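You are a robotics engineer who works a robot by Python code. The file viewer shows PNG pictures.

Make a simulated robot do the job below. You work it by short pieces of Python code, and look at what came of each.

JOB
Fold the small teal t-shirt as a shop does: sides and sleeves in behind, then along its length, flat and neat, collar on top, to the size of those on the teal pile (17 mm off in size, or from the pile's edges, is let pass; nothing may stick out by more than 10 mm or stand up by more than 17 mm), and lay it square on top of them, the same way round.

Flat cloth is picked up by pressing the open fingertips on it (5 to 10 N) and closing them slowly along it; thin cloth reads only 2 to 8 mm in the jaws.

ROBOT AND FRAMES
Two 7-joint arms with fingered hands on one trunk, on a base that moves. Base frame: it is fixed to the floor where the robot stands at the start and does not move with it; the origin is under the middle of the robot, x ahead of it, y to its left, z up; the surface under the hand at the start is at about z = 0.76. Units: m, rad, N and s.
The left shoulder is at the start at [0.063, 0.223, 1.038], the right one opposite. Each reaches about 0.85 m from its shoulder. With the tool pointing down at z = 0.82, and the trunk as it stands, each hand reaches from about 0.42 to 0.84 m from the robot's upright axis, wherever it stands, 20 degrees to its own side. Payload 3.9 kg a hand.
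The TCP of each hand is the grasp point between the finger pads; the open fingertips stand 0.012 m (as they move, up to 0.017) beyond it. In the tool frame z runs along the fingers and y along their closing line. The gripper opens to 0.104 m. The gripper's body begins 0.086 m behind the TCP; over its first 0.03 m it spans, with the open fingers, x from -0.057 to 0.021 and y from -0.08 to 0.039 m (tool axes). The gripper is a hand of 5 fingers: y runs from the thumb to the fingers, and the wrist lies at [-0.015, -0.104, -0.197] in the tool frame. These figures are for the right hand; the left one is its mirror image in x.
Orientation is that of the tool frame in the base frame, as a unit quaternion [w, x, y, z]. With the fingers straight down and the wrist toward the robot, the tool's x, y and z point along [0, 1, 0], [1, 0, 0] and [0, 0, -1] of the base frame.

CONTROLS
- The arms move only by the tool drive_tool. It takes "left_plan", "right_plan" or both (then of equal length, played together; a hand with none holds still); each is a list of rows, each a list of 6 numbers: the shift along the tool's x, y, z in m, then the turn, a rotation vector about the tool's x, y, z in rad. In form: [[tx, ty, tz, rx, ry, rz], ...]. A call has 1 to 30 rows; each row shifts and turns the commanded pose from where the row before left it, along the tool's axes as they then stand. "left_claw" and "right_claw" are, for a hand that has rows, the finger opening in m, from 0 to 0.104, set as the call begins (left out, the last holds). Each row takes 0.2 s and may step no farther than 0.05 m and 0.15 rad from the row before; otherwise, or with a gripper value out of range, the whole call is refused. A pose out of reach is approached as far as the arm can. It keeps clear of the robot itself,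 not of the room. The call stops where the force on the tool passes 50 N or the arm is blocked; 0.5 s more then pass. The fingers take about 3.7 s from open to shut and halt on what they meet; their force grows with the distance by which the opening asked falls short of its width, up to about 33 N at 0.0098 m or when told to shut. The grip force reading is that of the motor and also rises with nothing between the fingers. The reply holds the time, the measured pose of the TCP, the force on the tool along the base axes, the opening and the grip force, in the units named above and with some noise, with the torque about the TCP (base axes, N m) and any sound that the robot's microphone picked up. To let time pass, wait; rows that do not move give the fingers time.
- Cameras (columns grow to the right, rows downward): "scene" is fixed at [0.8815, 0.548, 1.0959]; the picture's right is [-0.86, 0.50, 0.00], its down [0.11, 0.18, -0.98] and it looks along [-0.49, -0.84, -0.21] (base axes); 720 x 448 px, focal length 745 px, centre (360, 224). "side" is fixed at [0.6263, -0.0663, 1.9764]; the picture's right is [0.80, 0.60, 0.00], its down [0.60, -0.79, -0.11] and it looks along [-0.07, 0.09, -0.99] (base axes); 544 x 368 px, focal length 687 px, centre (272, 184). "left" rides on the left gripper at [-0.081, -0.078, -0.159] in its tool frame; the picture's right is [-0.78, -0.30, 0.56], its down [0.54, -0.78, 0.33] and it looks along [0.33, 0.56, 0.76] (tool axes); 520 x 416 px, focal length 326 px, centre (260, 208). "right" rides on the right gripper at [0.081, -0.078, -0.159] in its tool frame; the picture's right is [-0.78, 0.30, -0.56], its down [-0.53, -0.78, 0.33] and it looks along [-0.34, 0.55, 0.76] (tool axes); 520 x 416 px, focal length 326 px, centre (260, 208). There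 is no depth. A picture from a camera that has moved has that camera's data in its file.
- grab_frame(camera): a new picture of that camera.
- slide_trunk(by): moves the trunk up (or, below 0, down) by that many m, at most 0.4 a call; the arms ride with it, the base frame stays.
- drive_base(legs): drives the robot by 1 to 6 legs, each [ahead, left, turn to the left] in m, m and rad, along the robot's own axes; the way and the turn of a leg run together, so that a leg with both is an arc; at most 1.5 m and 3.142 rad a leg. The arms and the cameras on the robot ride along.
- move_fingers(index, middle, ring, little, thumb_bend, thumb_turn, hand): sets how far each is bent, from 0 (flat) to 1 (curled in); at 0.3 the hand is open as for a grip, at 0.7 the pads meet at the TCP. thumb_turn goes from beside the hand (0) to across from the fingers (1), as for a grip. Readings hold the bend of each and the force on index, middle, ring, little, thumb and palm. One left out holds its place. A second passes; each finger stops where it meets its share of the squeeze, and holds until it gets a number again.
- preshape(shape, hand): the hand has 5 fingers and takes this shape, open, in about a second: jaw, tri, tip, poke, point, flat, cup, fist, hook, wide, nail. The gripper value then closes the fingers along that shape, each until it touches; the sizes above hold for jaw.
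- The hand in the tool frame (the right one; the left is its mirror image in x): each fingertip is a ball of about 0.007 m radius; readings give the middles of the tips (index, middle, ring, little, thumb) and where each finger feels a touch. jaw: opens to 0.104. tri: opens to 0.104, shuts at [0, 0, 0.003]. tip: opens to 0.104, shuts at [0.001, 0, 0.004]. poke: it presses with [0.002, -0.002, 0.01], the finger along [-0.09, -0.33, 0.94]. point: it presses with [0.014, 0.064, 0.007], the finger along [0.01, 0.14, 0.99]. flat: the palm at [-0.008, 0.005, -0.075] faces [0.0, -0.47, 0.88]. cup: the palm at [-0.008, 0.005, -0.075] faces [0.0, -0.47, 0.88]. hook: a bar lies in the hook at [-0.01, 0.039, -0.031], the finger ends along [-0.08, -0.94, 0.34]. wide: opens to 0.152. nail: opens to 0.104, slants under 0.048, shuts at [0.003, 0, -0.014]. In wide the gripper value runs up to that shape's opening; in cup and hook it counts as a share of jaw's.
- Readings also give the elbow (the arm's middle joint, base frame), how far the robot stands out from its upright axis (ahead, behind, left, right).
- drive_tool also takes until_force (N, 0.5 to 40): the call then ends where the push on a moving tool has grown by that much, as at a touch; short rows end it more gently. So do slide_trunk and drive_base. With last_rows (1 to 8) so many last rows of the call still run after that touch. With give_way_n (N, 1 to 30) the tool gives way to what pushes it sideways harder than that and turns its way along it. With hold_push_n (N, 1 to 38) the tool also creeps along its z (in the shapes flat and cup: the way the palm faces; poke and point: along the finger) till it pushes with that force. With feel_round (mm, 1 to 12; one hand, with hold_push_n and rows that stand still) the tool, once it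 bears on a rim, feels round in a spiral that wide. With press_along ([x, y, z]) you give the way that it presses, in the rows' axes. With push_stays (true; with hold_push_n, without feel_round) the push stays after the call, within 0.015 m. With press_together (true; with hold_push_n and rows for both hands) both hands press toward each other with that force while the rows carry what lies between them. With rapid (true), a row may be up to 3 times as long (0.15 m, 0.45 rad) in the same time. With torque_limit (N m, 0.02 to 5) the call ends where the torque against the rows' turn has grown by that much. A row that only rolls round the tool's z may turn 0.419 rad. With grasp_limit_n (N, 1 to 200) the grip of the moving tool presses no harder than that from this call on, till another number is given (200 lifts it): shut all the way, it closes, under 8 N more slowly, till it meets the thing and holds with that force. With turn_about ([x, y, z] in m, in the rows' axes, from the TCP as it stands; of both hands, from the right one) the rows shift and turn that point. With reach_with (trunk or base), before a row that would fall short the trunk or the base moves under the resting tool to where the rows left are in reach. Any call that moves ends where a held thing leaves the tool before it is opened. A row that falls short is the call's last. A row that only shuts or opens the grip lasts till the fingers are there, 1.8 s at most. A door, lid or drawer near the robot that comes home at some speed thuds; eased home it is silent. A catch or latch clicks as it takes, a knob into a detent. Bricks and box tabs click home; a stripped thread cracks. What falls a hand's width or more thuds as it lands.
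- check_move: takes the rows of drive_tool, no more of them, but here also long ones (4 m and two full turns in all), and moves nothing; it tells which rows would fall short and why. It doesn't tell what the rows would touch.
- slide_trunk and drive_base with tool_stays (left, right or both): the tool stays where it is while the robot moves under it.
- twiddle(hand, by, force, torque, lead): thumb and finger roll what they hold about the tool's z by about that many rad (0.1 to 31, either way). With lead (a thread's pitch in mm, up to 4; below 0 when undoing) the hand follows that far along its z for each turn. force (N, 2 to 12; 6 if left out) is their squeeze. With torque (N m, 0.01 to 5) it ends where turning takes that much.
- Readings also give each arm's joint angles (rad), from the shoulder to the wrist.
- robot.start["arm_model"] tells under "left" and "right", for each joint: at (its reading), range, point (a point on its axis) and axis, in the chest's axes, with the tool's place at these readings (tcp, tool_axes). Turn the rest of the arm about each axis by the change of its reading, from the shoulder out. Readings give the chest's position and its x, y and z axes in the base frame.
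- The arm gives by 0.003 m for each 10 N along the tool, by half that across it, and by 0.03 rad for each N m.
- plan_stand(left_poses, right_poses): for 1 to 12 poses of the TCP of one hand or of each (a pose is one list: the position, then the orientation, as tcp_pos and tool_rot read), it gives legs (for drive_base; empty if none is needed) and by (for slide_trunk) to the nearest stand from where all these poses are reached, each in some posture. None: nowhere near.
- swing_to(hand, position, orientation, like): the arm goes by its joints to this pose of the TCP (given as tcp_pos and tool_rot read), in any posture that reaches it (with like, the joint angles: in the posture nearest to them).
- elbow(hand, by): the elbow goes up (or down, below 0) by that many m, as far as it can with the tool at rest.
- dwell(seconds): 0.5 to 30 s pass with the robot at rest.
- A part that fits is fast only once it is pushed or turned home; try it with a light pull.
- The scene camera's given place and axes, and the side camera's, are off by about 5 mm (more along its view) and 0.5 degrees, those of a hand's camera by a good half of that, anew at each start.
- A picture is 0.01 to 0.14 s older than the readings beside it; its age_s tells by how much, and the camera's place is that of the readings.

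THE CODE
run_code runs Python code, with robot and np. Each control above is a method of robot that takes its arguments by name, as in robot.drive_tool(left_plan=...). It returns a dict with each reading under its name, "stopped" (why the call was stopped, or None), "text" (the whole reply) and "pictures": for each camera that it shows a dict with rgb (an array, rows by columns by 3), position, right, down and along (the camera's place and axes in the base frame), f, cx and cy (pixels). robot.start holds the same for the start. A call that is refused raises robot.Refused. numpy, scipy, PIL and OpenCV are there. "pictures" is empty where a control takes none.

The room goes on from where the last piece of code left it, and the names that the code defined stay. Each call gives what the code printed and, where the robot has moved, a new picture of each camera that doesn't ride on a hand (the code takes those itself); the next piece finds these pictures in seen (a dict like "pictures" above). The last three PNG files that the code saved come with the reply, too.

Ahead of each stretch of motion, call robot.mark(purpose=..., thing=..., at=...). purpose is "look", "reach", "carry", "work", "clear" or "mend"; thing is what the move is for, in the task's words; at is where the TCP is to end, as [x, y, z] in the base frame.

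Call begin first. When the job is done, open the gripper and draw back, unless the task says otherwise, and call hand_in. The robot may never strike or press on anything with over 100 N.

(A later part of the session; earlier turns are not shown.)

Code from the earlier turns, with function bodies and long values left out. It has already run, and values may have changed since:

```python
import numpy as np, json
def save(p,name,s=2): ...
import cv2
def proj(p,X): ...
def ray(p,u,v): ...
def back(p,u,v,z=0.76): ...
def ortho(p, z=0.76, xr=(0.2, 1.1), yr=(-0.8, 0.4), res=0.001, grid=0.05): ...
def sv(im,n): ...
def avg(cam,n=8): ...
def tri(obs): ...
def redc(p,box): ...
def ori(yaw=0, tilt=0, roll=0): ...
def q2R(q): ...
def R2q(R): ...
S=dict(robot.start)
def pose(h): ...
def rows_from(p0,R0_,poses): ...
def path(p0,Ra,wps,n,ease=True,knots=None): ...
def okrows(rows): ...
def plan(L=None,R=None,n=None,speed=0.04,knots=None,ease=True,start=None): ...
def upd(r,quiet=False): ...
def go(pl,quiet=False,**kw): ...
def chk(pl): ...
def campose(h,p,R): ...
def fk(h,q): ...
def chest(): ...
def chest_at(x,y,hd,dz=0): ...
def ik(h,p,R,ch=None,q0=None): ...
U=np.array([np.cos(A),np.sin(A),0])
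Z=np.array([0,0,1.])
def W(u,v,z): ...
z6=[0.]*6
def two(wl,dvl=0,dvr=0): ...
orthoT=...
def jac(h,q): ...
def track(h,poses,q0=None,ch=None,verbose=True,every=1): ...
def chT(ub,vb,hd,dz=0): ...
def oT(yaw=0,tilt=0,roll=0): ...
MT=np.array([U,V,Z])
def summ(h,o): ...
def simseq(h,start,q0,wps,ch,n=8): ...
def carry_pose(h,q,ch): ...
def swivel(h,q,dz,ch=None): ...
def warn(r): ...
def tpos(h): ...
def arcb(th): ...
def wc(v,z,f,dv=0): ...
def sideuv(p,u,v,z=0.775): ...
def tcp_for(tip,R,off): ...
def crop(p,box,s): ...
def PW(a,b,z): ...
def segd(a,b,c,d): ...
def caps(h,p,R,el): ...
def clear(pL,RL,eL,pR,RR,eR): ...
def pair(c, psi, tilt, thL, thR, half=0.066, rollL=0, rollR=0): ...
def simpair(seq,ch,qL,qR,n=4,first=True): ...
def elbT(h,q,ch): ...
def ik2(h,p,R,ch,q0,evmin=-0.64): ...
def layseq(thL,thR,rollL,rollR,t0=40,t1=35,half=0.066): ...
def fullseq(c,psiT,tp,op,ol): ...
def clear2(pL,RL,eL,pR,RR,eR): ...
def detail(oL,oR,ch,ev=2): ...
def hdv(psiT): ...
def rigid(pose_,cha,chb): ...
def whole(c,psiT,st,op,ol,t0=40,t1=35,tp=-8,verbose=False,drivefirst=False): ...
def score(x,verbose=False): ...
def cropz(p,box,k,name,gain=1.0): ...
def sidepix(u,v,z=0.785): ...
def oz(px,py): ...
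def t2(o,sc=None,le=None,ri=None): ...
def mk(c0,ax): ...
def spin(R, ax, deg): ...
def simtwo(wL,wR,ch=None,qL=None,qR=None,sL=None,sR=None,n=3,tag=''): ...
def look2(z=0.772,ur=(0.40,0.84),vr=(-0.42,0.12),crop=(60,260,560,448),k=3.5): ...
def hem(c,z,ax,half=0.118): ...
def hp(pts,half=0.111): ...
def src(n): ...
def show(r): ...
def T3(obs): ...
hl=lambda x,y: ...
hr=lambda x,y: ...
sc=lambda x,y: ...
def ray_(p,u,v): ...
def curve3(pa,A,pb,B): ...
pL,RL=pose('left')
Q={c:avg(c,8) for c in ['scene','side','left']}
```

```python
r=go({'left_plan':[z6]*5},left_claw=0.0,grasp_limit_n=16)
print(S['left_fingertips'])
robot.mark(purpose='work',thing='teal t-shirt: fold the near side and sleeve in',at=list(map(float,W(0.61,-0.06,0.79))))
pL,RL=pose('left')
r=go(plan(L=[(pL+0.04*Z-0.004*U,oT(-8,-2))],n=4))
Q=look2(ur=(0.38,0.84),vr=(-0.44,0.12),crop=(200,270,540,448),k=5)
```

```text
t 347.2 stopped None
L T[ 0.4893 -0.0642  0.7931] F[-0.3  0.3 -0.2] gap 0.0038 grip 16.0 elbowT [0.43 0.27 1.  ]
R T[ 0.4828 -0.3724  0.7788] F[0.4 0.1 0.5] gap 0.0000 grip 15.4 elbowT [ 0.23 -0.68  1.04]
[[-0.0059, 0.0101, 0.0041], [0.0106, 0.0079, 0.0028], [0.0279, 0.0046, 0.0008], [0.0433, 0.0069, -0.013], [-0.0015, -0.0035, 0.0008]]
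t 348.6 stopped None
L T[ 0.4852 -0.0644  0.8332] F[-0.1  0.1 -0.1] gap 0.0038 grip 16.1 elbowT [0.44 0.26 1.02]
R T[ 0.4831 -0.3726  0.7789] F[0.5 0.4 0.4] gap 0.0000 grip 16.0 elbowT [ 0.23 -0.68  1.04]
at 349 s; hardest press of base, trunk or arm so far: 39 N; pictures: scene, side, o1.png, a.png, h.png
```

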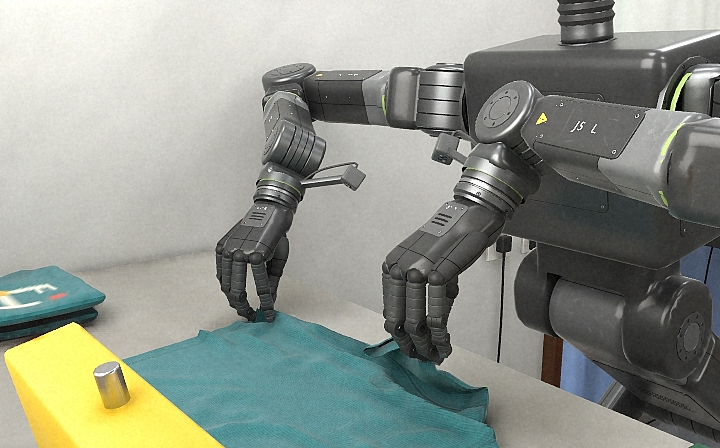

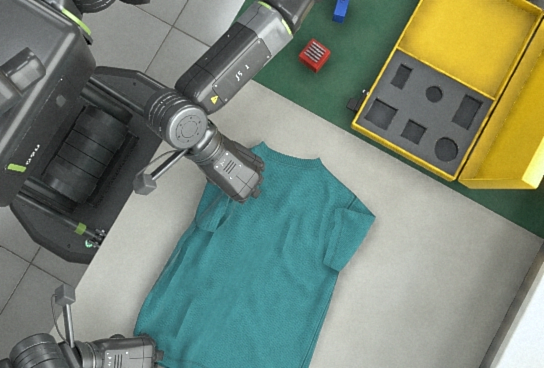

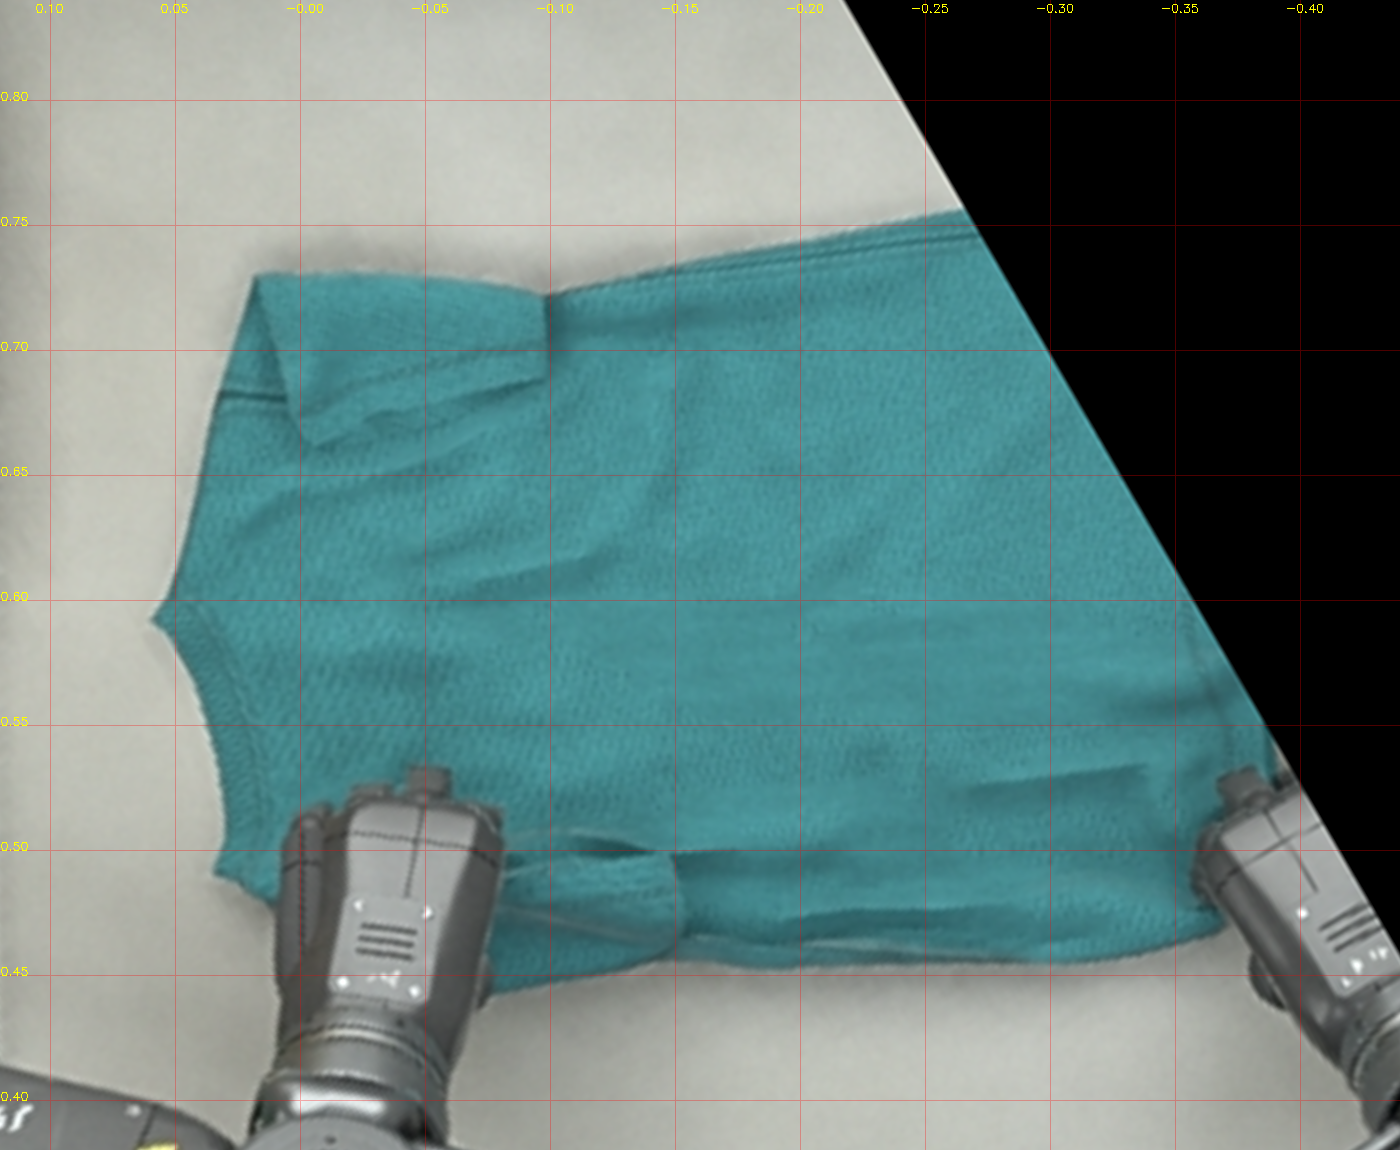

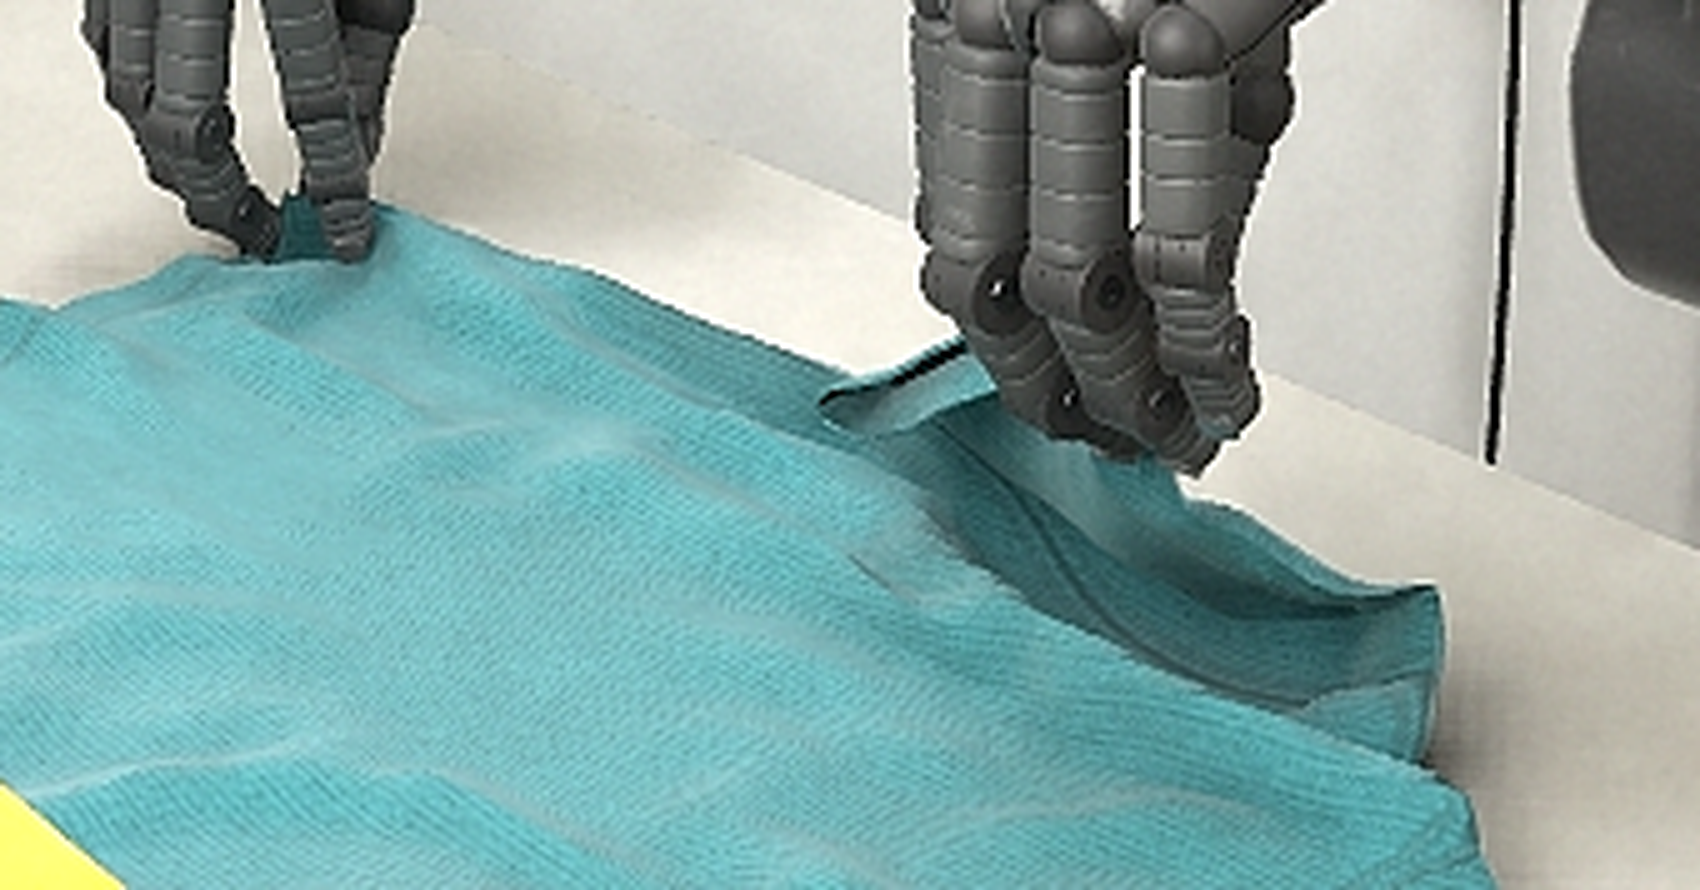

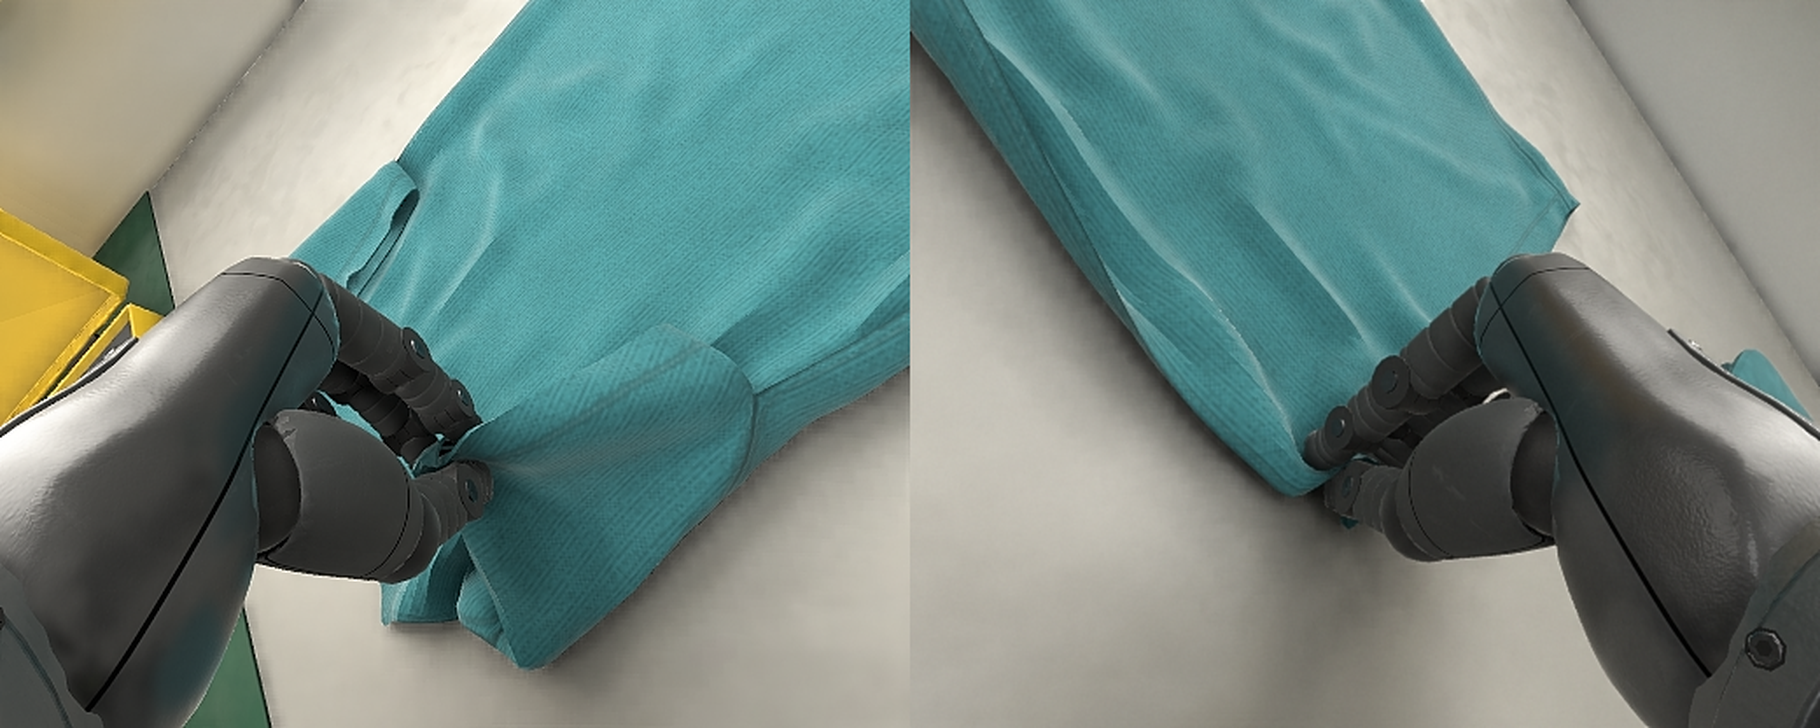

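```python
print(np.round(MT@back(Q['right'],(1580-910)/1.75,207/1.75,0.764),3))
G=mk((0.539,0.048),-80)
wL=[(W(0.470,-0.072,0.872),oT(-6,-7)),(W(0.452,-0.080,0.908),oT(-4,-12))]
wR=[(W(0.483,-0.374,0.80),oT(26,0)),(W(0.490,-0.376,0.822),oT(24,0))]
_=simtwo(wL,wR)
pl=plan(L=wL,R=wR,speed=0.016); r=chk(pl)
if 'every row' in r['text']:
    r=go(pl)
    Q=look2(ur=(0.38,0.84),vr=(-0.44,0.12),crop=(140,240,540,448),k=4.5)
```

```text
[ 0.771 -0.346  0.764]
 cl 0.147 cam cam at 5 
     l err 0.000 minmargin j4 0.08 q4min 2.35 elb zmin 1.030 (u 0.44) v[0.23,0.26] [ 1.8  0.5 -1.3  2.3  1.4 -1.8  1.7] 
     r err 0.000 minmargin j4 0.04 q4min 2.46 elb zmin 1.040 (u 0.23) v[-0.68,-0.68] [ 2.   1.4 -1.9  2.5  1.1 -1.   0.8]
every row is in reach
left fingertips at the last pose, as now bent (base frame): [[0.468, -0.029, 0.902], [0.465, -0.012, 0.904], [0.461, 0.005, 0.906], [0.465, 0.02, 0.919], [0.456, -0.025, 0.908]]
right fingertips at the last pose, as now bent (base frame): [[0.526, -0.305, 0.819], [0.543, -0.321, 0.818], [0.546, -0.338, 0.822], [0.555, -0.35, 0.834], [0.527, -0.318, 0.819]]
t 350.9 stopped None
L T[ 0.4527 -0.0791  0.9079] F[-0.1  0.2 -0.2] gap 0.0038 grip 16.1 elbowT [0.45 0.24 1.09]
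R T[ 0.49   -0.3763  0.8218] F[0.  0.1 0.5] gap 0.0000 grip 15.6 elbowT [ 0.23 -0.68  1.05]
at 351 s; hardest press of base, trunk or arm so far: 39 N; pictures: scene, side, o1.png, a.png, h.png
```

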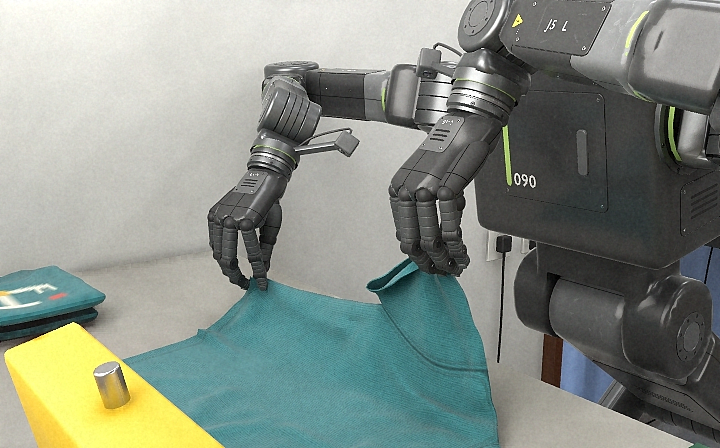

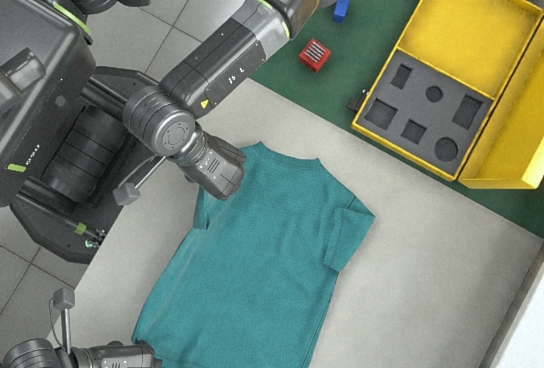

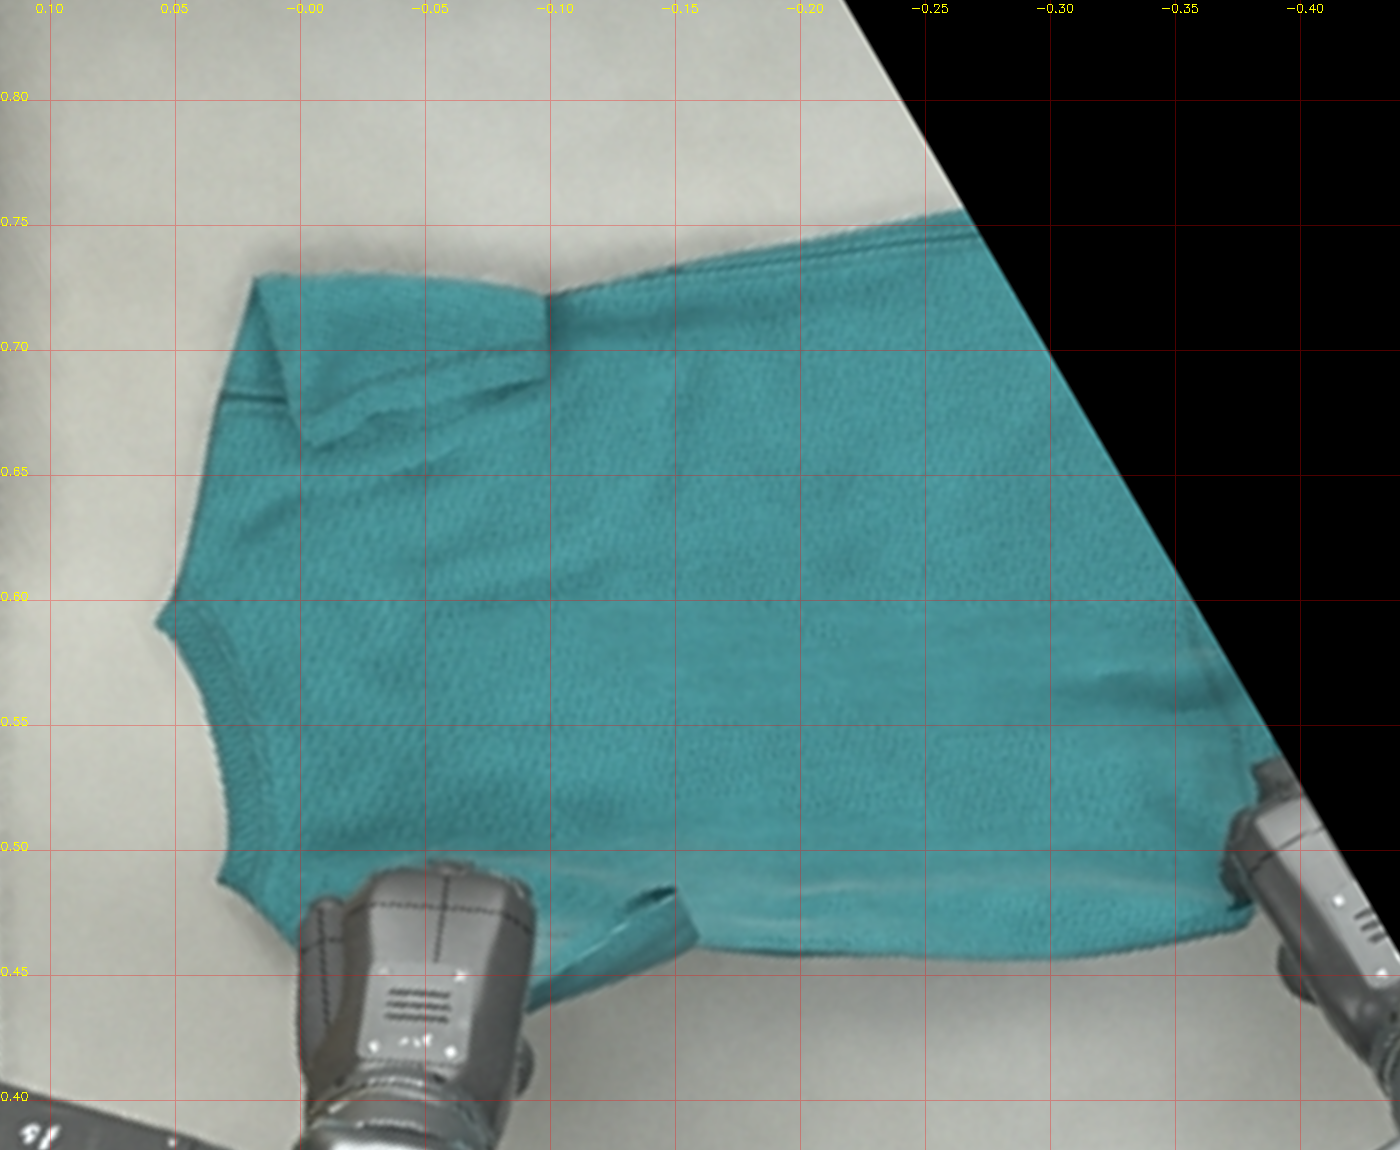

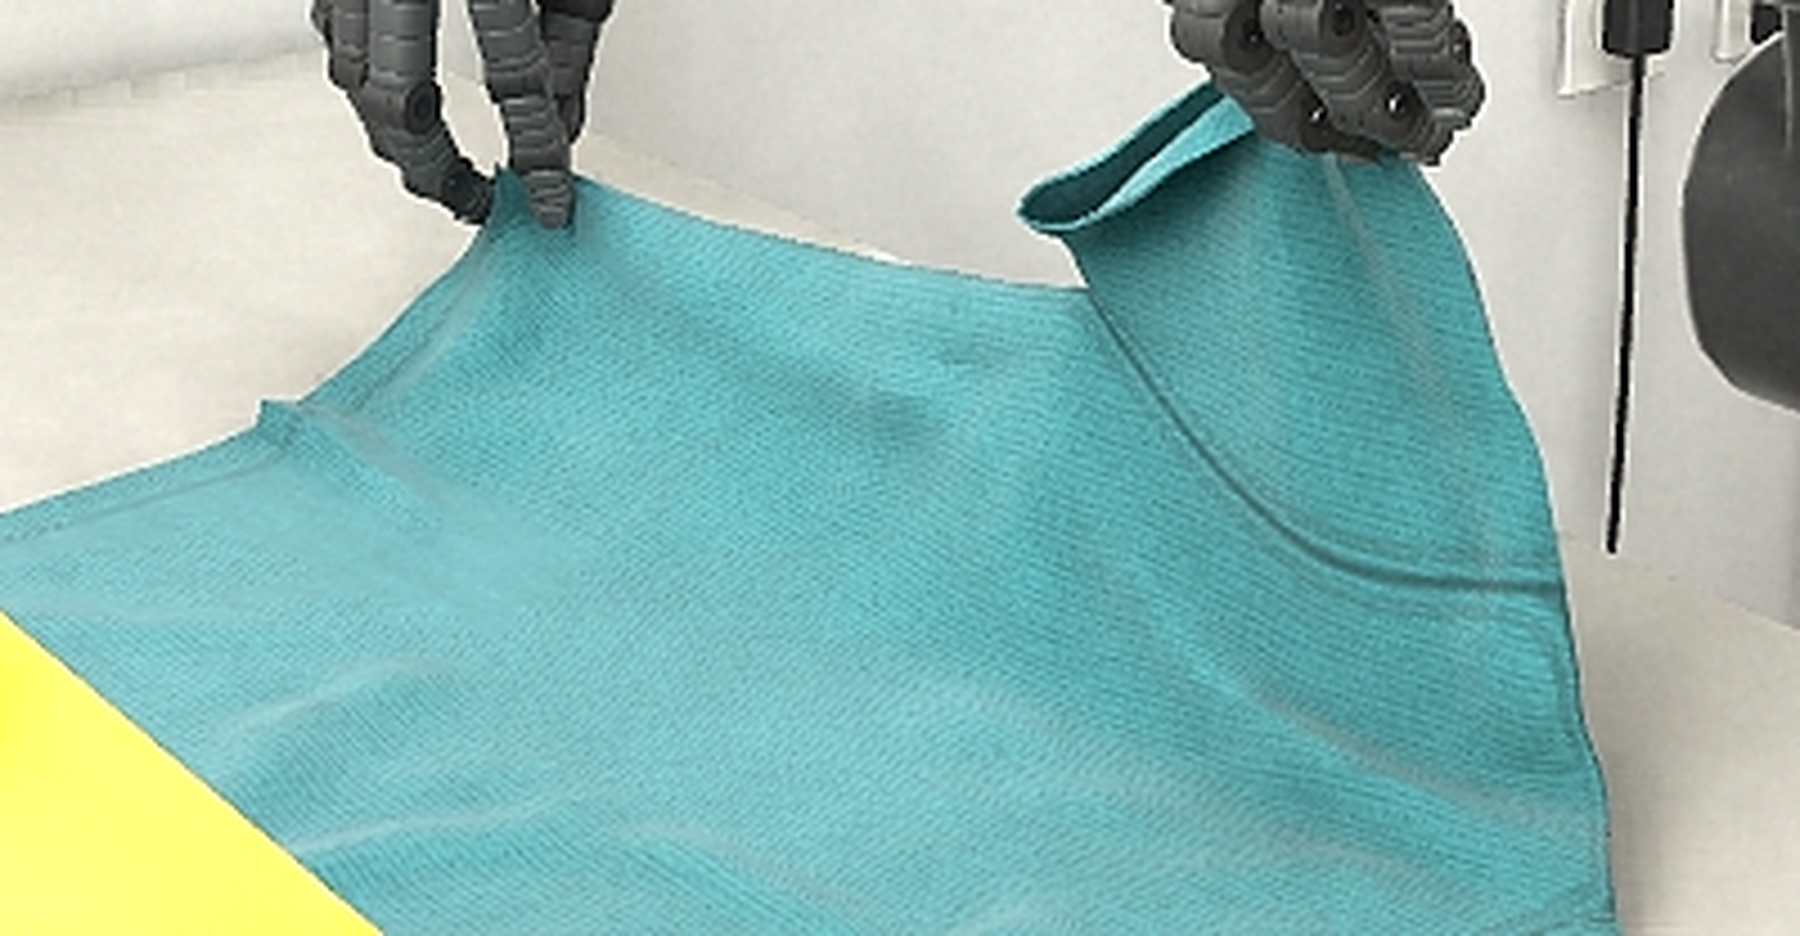

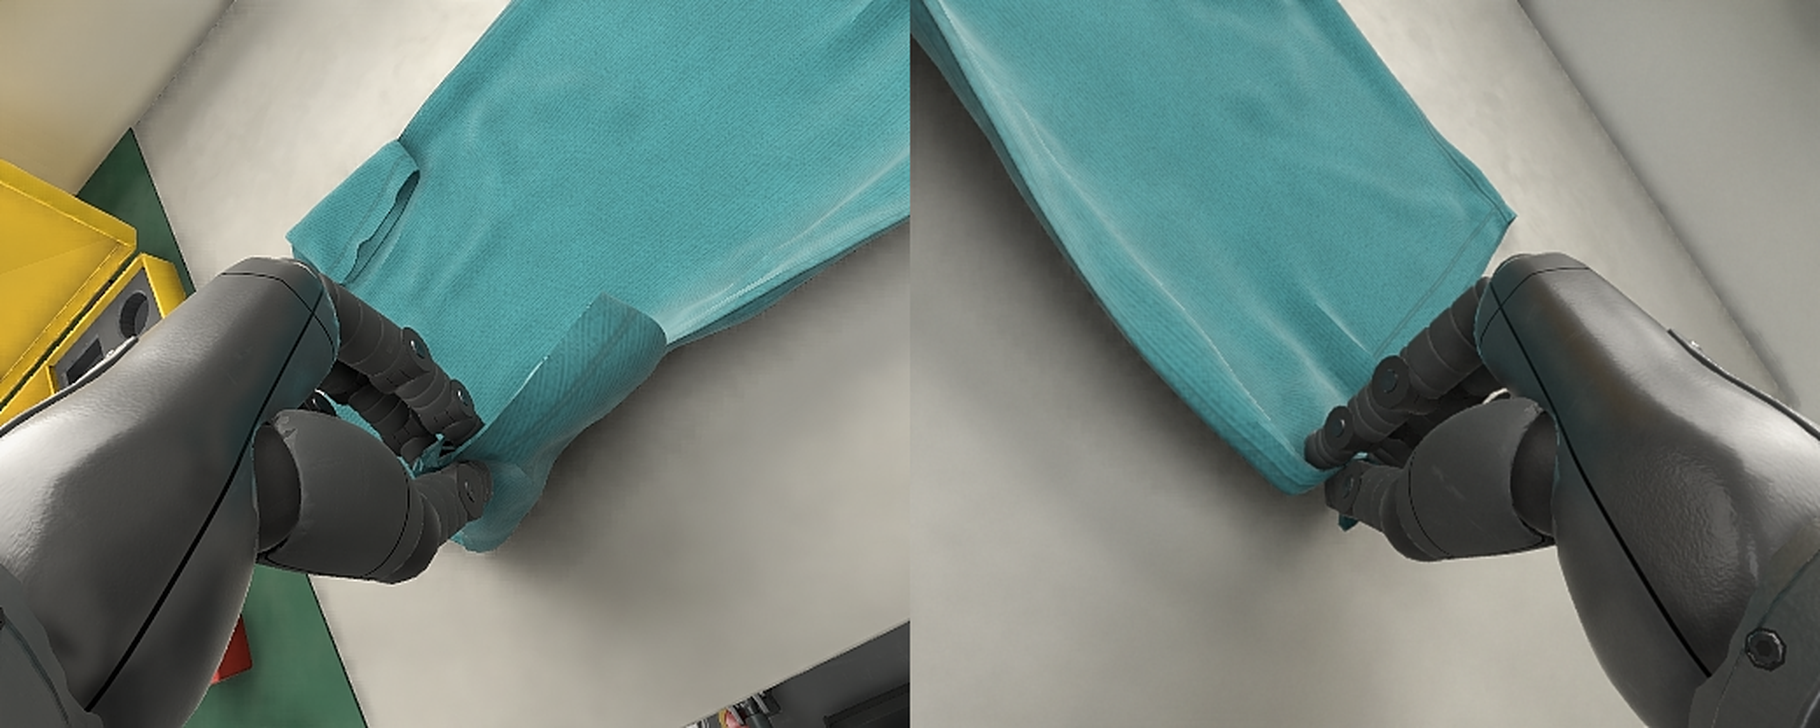

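```python
wL=[(G(0.115,-0.075,0.902),oT(-4,-4)),(G(0.114,-0.025,0.858),oT(-3,8)),(G(0.114,0.022,0.818),oT(-3,20))]
wR=[(G(0.409,-0.100,0.825),oT(20,5)),(G(0.409,-0.072,0.815),oT(16,15)),(G(0.409,-0.048,0.800),oT(13,26))]
_=simtwo(wL+[(G(0.114,0.049,0.79),oT(-3,32))],wR+[(G(0.409,-0.033,0.787),oT(12,38))])
pl=plan(L=wL,R=wR,speed=0.018,knots=[0,0.25,0.63,1]); r=chk(pl)
def grid(im,ur,vr,res,lines,col=(255,255,0)):
    im=im.copy()
    for a,b in lines:
        a=MT@a;b=MT@b
        f=lambda p:(int((vr[1]-p[1])/res),int((ur[1]-p[0]-0.004)/res))
        cv2.line(im,f(a),f(b),col,1,cv2.LINE_AA)
    return im
import cv2
def look3(lines,z=0.77,ur=(0.40,0.82),vr=(-0.44,0.12),crop=(140,240,540,448),k=4.5):
    Q=look2(z=z,ur=ur,vr=vr,crop=crop,k=k)
    sv(grid(orthoT(Q['side'],z=z,ur=ur,vr=vr,res=0.0004),ur,vr,0.0004,lines),'o1.png'); return Q
FL=lambda G:[(G(0,t,0),G(0.447,t,0)) for t in (-0.087,0,0.087)]
if 'every row' in r['text']:
    r=go(pl)
    Q=look3(FL(G))
```

```text
cl 0.132 cam cam at 5 
     l err 0.000 minmargin j4 0.13 q4min 2.25 elb zmin 0.985 (u 0.43) v[0.24,0.26] [ 1.6  0.6 -1.9  2.3 -0.  -1.6  1.8] 
     r err 0.000 minmargin j4 0.05 q4min 2.36 elb zmin 0.997 (u 0.27) v[-0.68,-0.67] [ 1.4  1.3 -1.9  2.4 -0.5 -1.   1.8]
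every row is in reach
left fingertips at the last pose, as now bent (base frame): [[0.595, 0.005, 0.818], [0.591, 0.022, 0.819], [0.586, 0.039, 0.819], [0.582, 0.054, 0.832], [0.581, 0.009, 0.817]]
right fingertips at the last pose, as now bent (base frame): [[0.6, -0.282, 0.797], [0.613, -0.301, 0.799], [0.612, -0.318, 0.801], [0.613, -0.334, 0.812], [0.599, -0.295, 0.795]]
t 353.9 stopped None
L T[ 0.5805 -0.0607  0.8187] F[-0.4  0.5  0.1] gap 0.0038 grip 16.3 elbowT [0.44 0.26 1.01]
R T[ 0.5624 -0.3626  0.8001] F[0.1 0.9 0.7] gap 0.0000 grip 16.0 elbowT [ 0.26 -0.68  1.02]
at 354 s; hardest press of base, trunk or arm so far: 39 N; pictures: scene, side, a.png, h.png, o1.png
```

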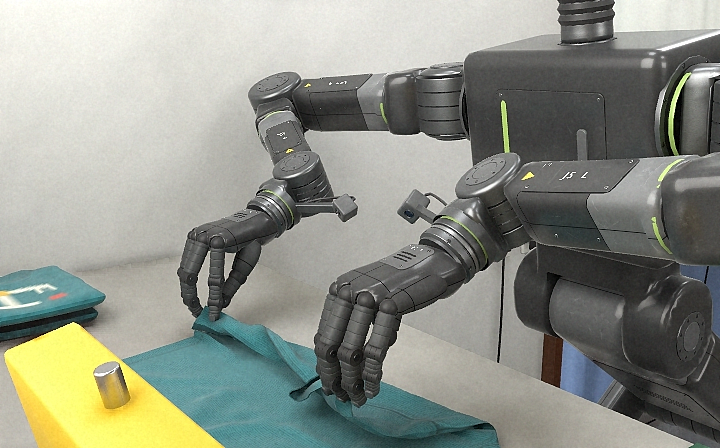

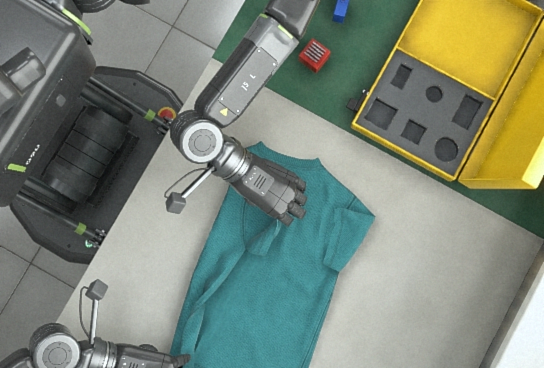

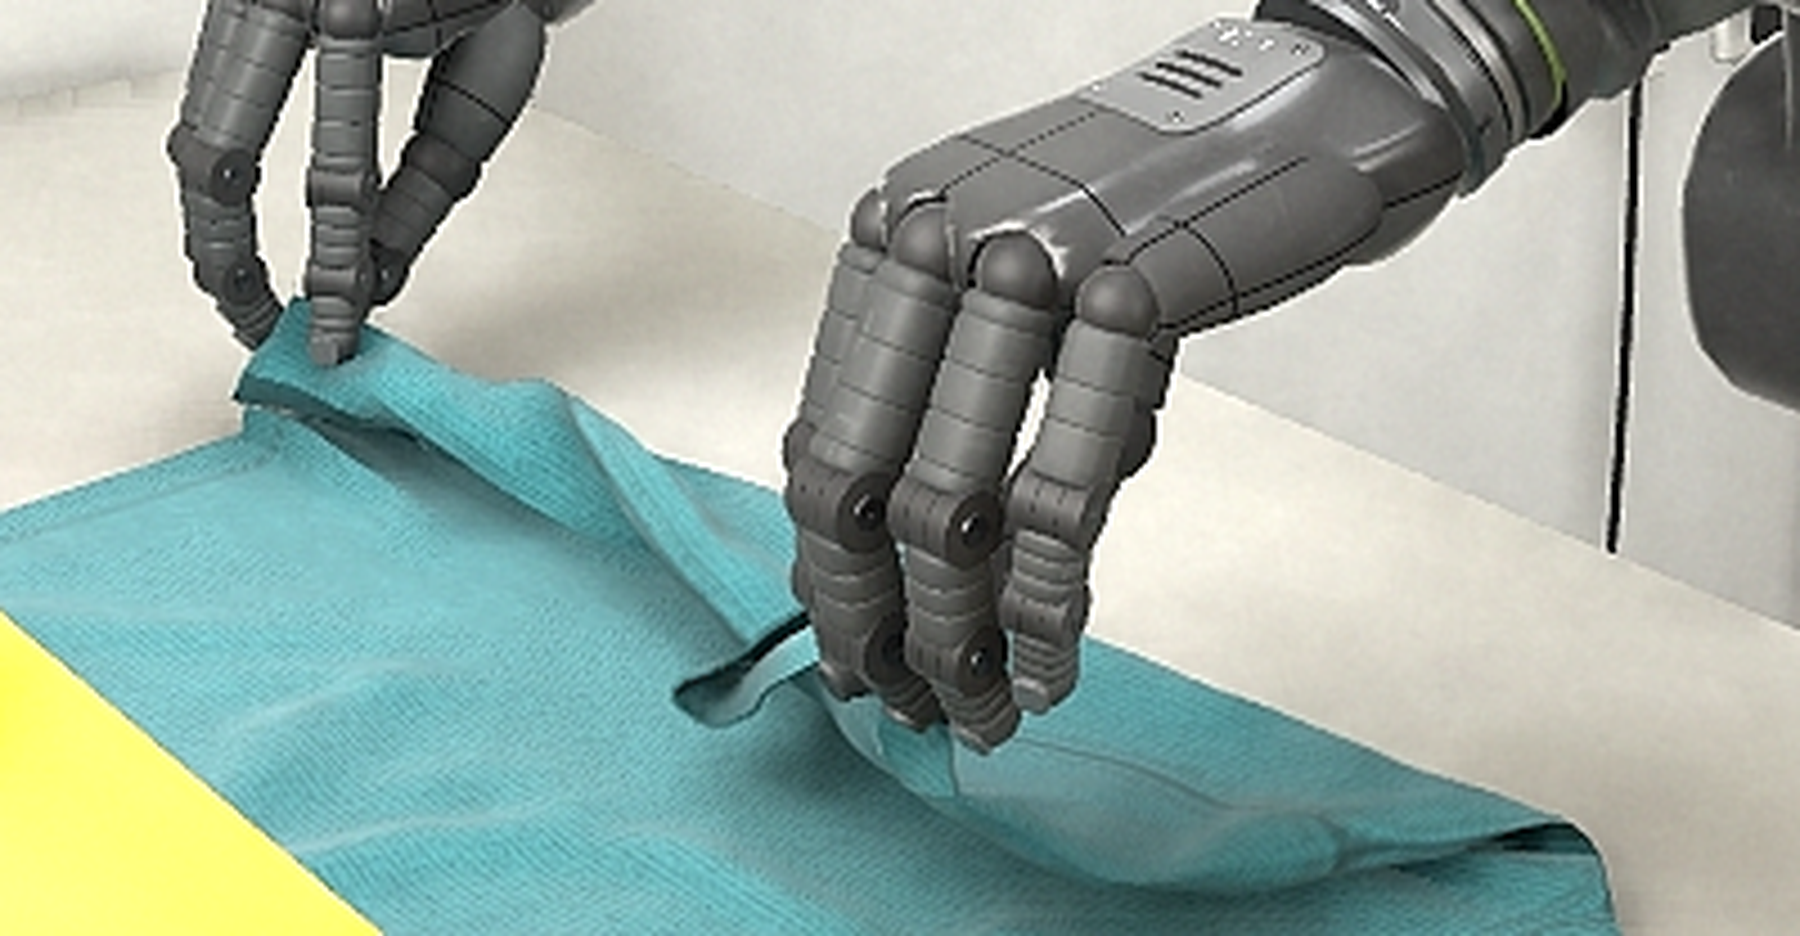

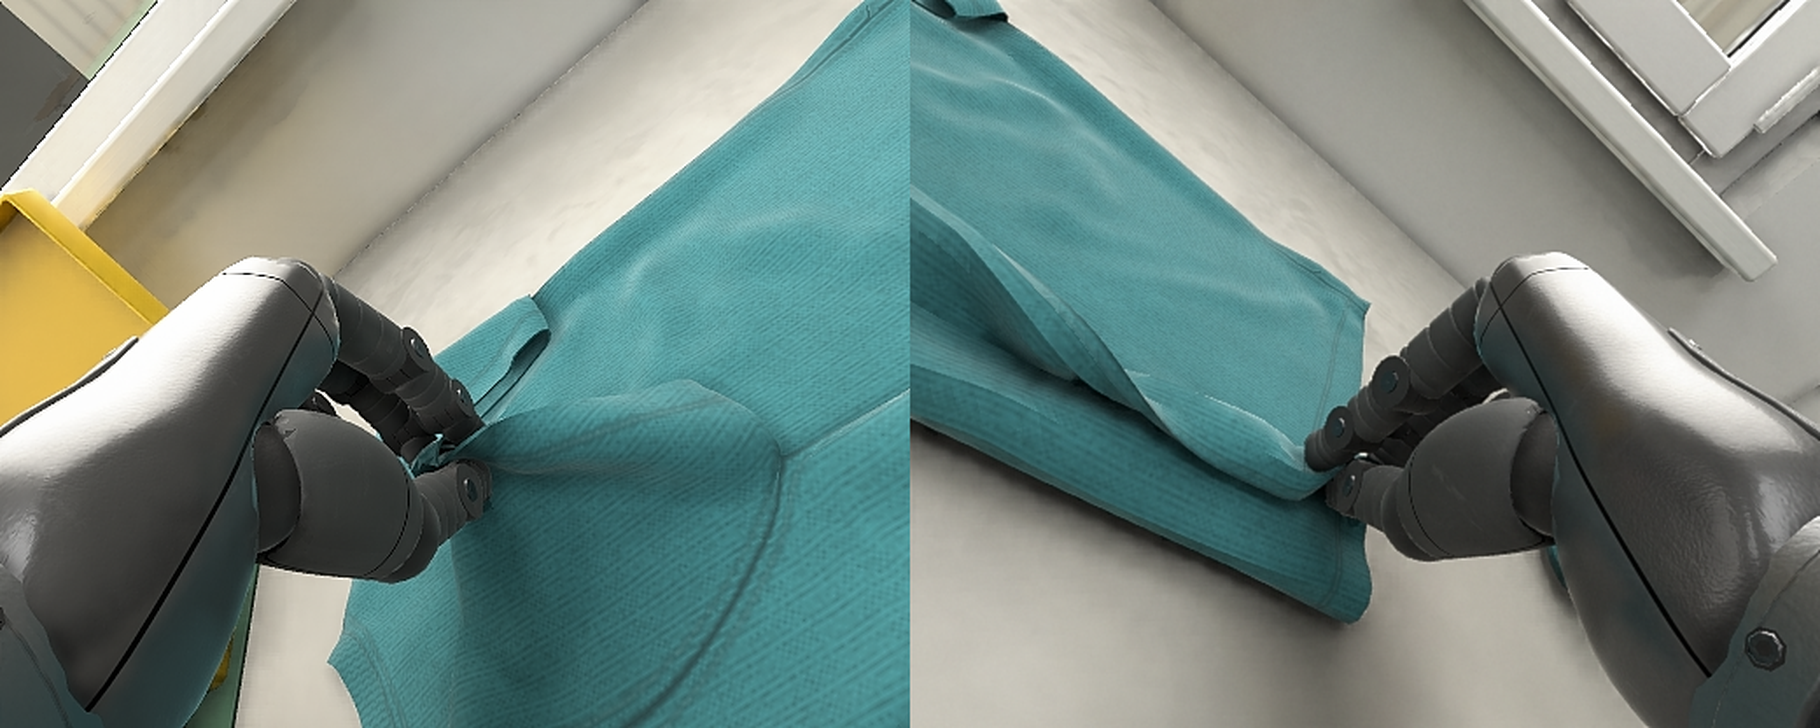

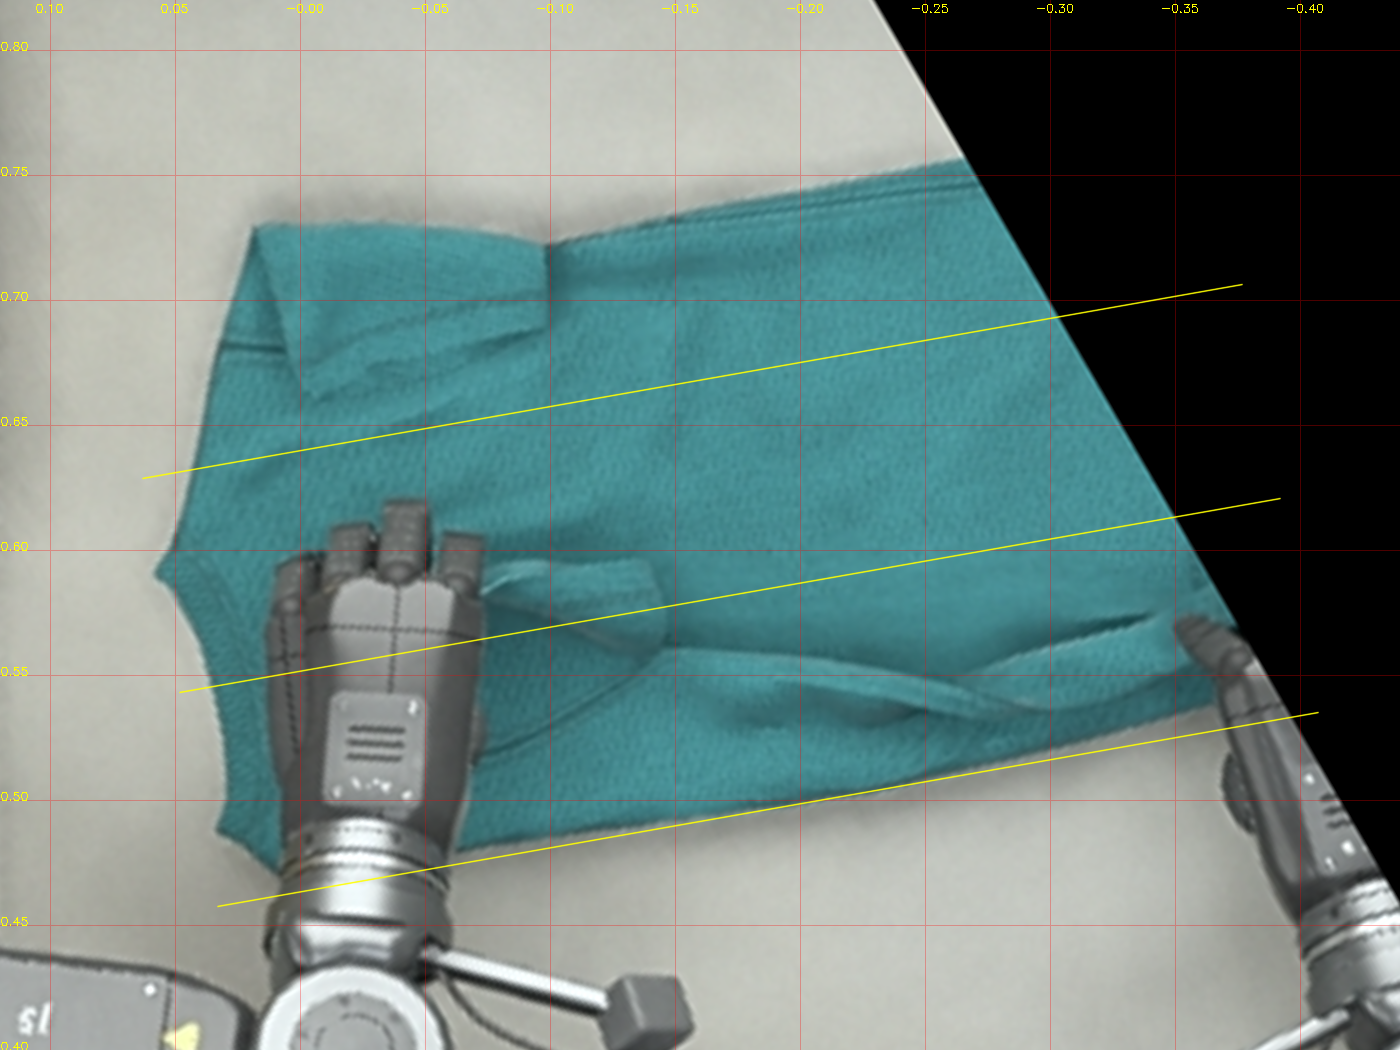

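```python
wL=[(G(0.114,0.034,0.822),oT(-3,-5)),(G(0.114,0.050,0.798),oT(-3,-30))]
wR=[(G(0.409,-0.040,0.813),oT(12,-2)),(G(0.409,-0.027,0.797),oT(10,-30))]
_=simtwo(wL,wR)
pl=plan(L=wL,R=wR,speed=0.018,knots=[0,0.5,1]); r=chk(pl)
if 'every row' in r['text']:
    r=go(pl)
    Q=look3(FL(G))
```

```text
cl 0.089 cam cam at 5 
     l err 0.000 minmargin j4 0.26 q4min 1.59 elb zmin 1.029 (u 0.44) v[0.22,0.26] [ 1.7  0.5 -1.6  1.6  1.5 -1.5  1.1] 
     r err 0.000 minmargin j4 0.12 q4min 1.77 elb zmin 1.034 (u 0.28) v[-0.67,-0.59] [ 2.   0.8 -1.9  1.8  1.6 -1.3  0.7]
every row is in reach
left fingertips at the last pose, as now bent (base frame): [[0.617, 0.014, 0.79], [0.615, 0.03, 0.791], [0.611, 0.047, 0.795], [0.618, 0.063, 0.805], [0.607, 0.018, 0.799]]
right fingertips at the last pose, as now bent (base frame): [[0.618, -0.276, 0.795], [0.628, -0.297, 0.79], [0.631, -0.313, 0.797], [0.642, -0.325, 0.807], [0.617, -0.29, 0.798]]
t 356.4 stopped None
L T[ 0.6074 -0.0553  0.7977] F[-0.3  0.4 -0.2] gap 0.0038 grip 15.7 elbowT [0.46 0.22 1.03]
R T[ 0.583  -0.3598  0.7973] F[ 0.5 -0.2  0. ] gap 0.0000 grip 15.8 elbowT [ 0.39 -0.59  1.08]
at 356 s; hardest press of base, trunk or arm so far: 39 N; pictures: scene, side, a.png, h.png, o1.png
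```

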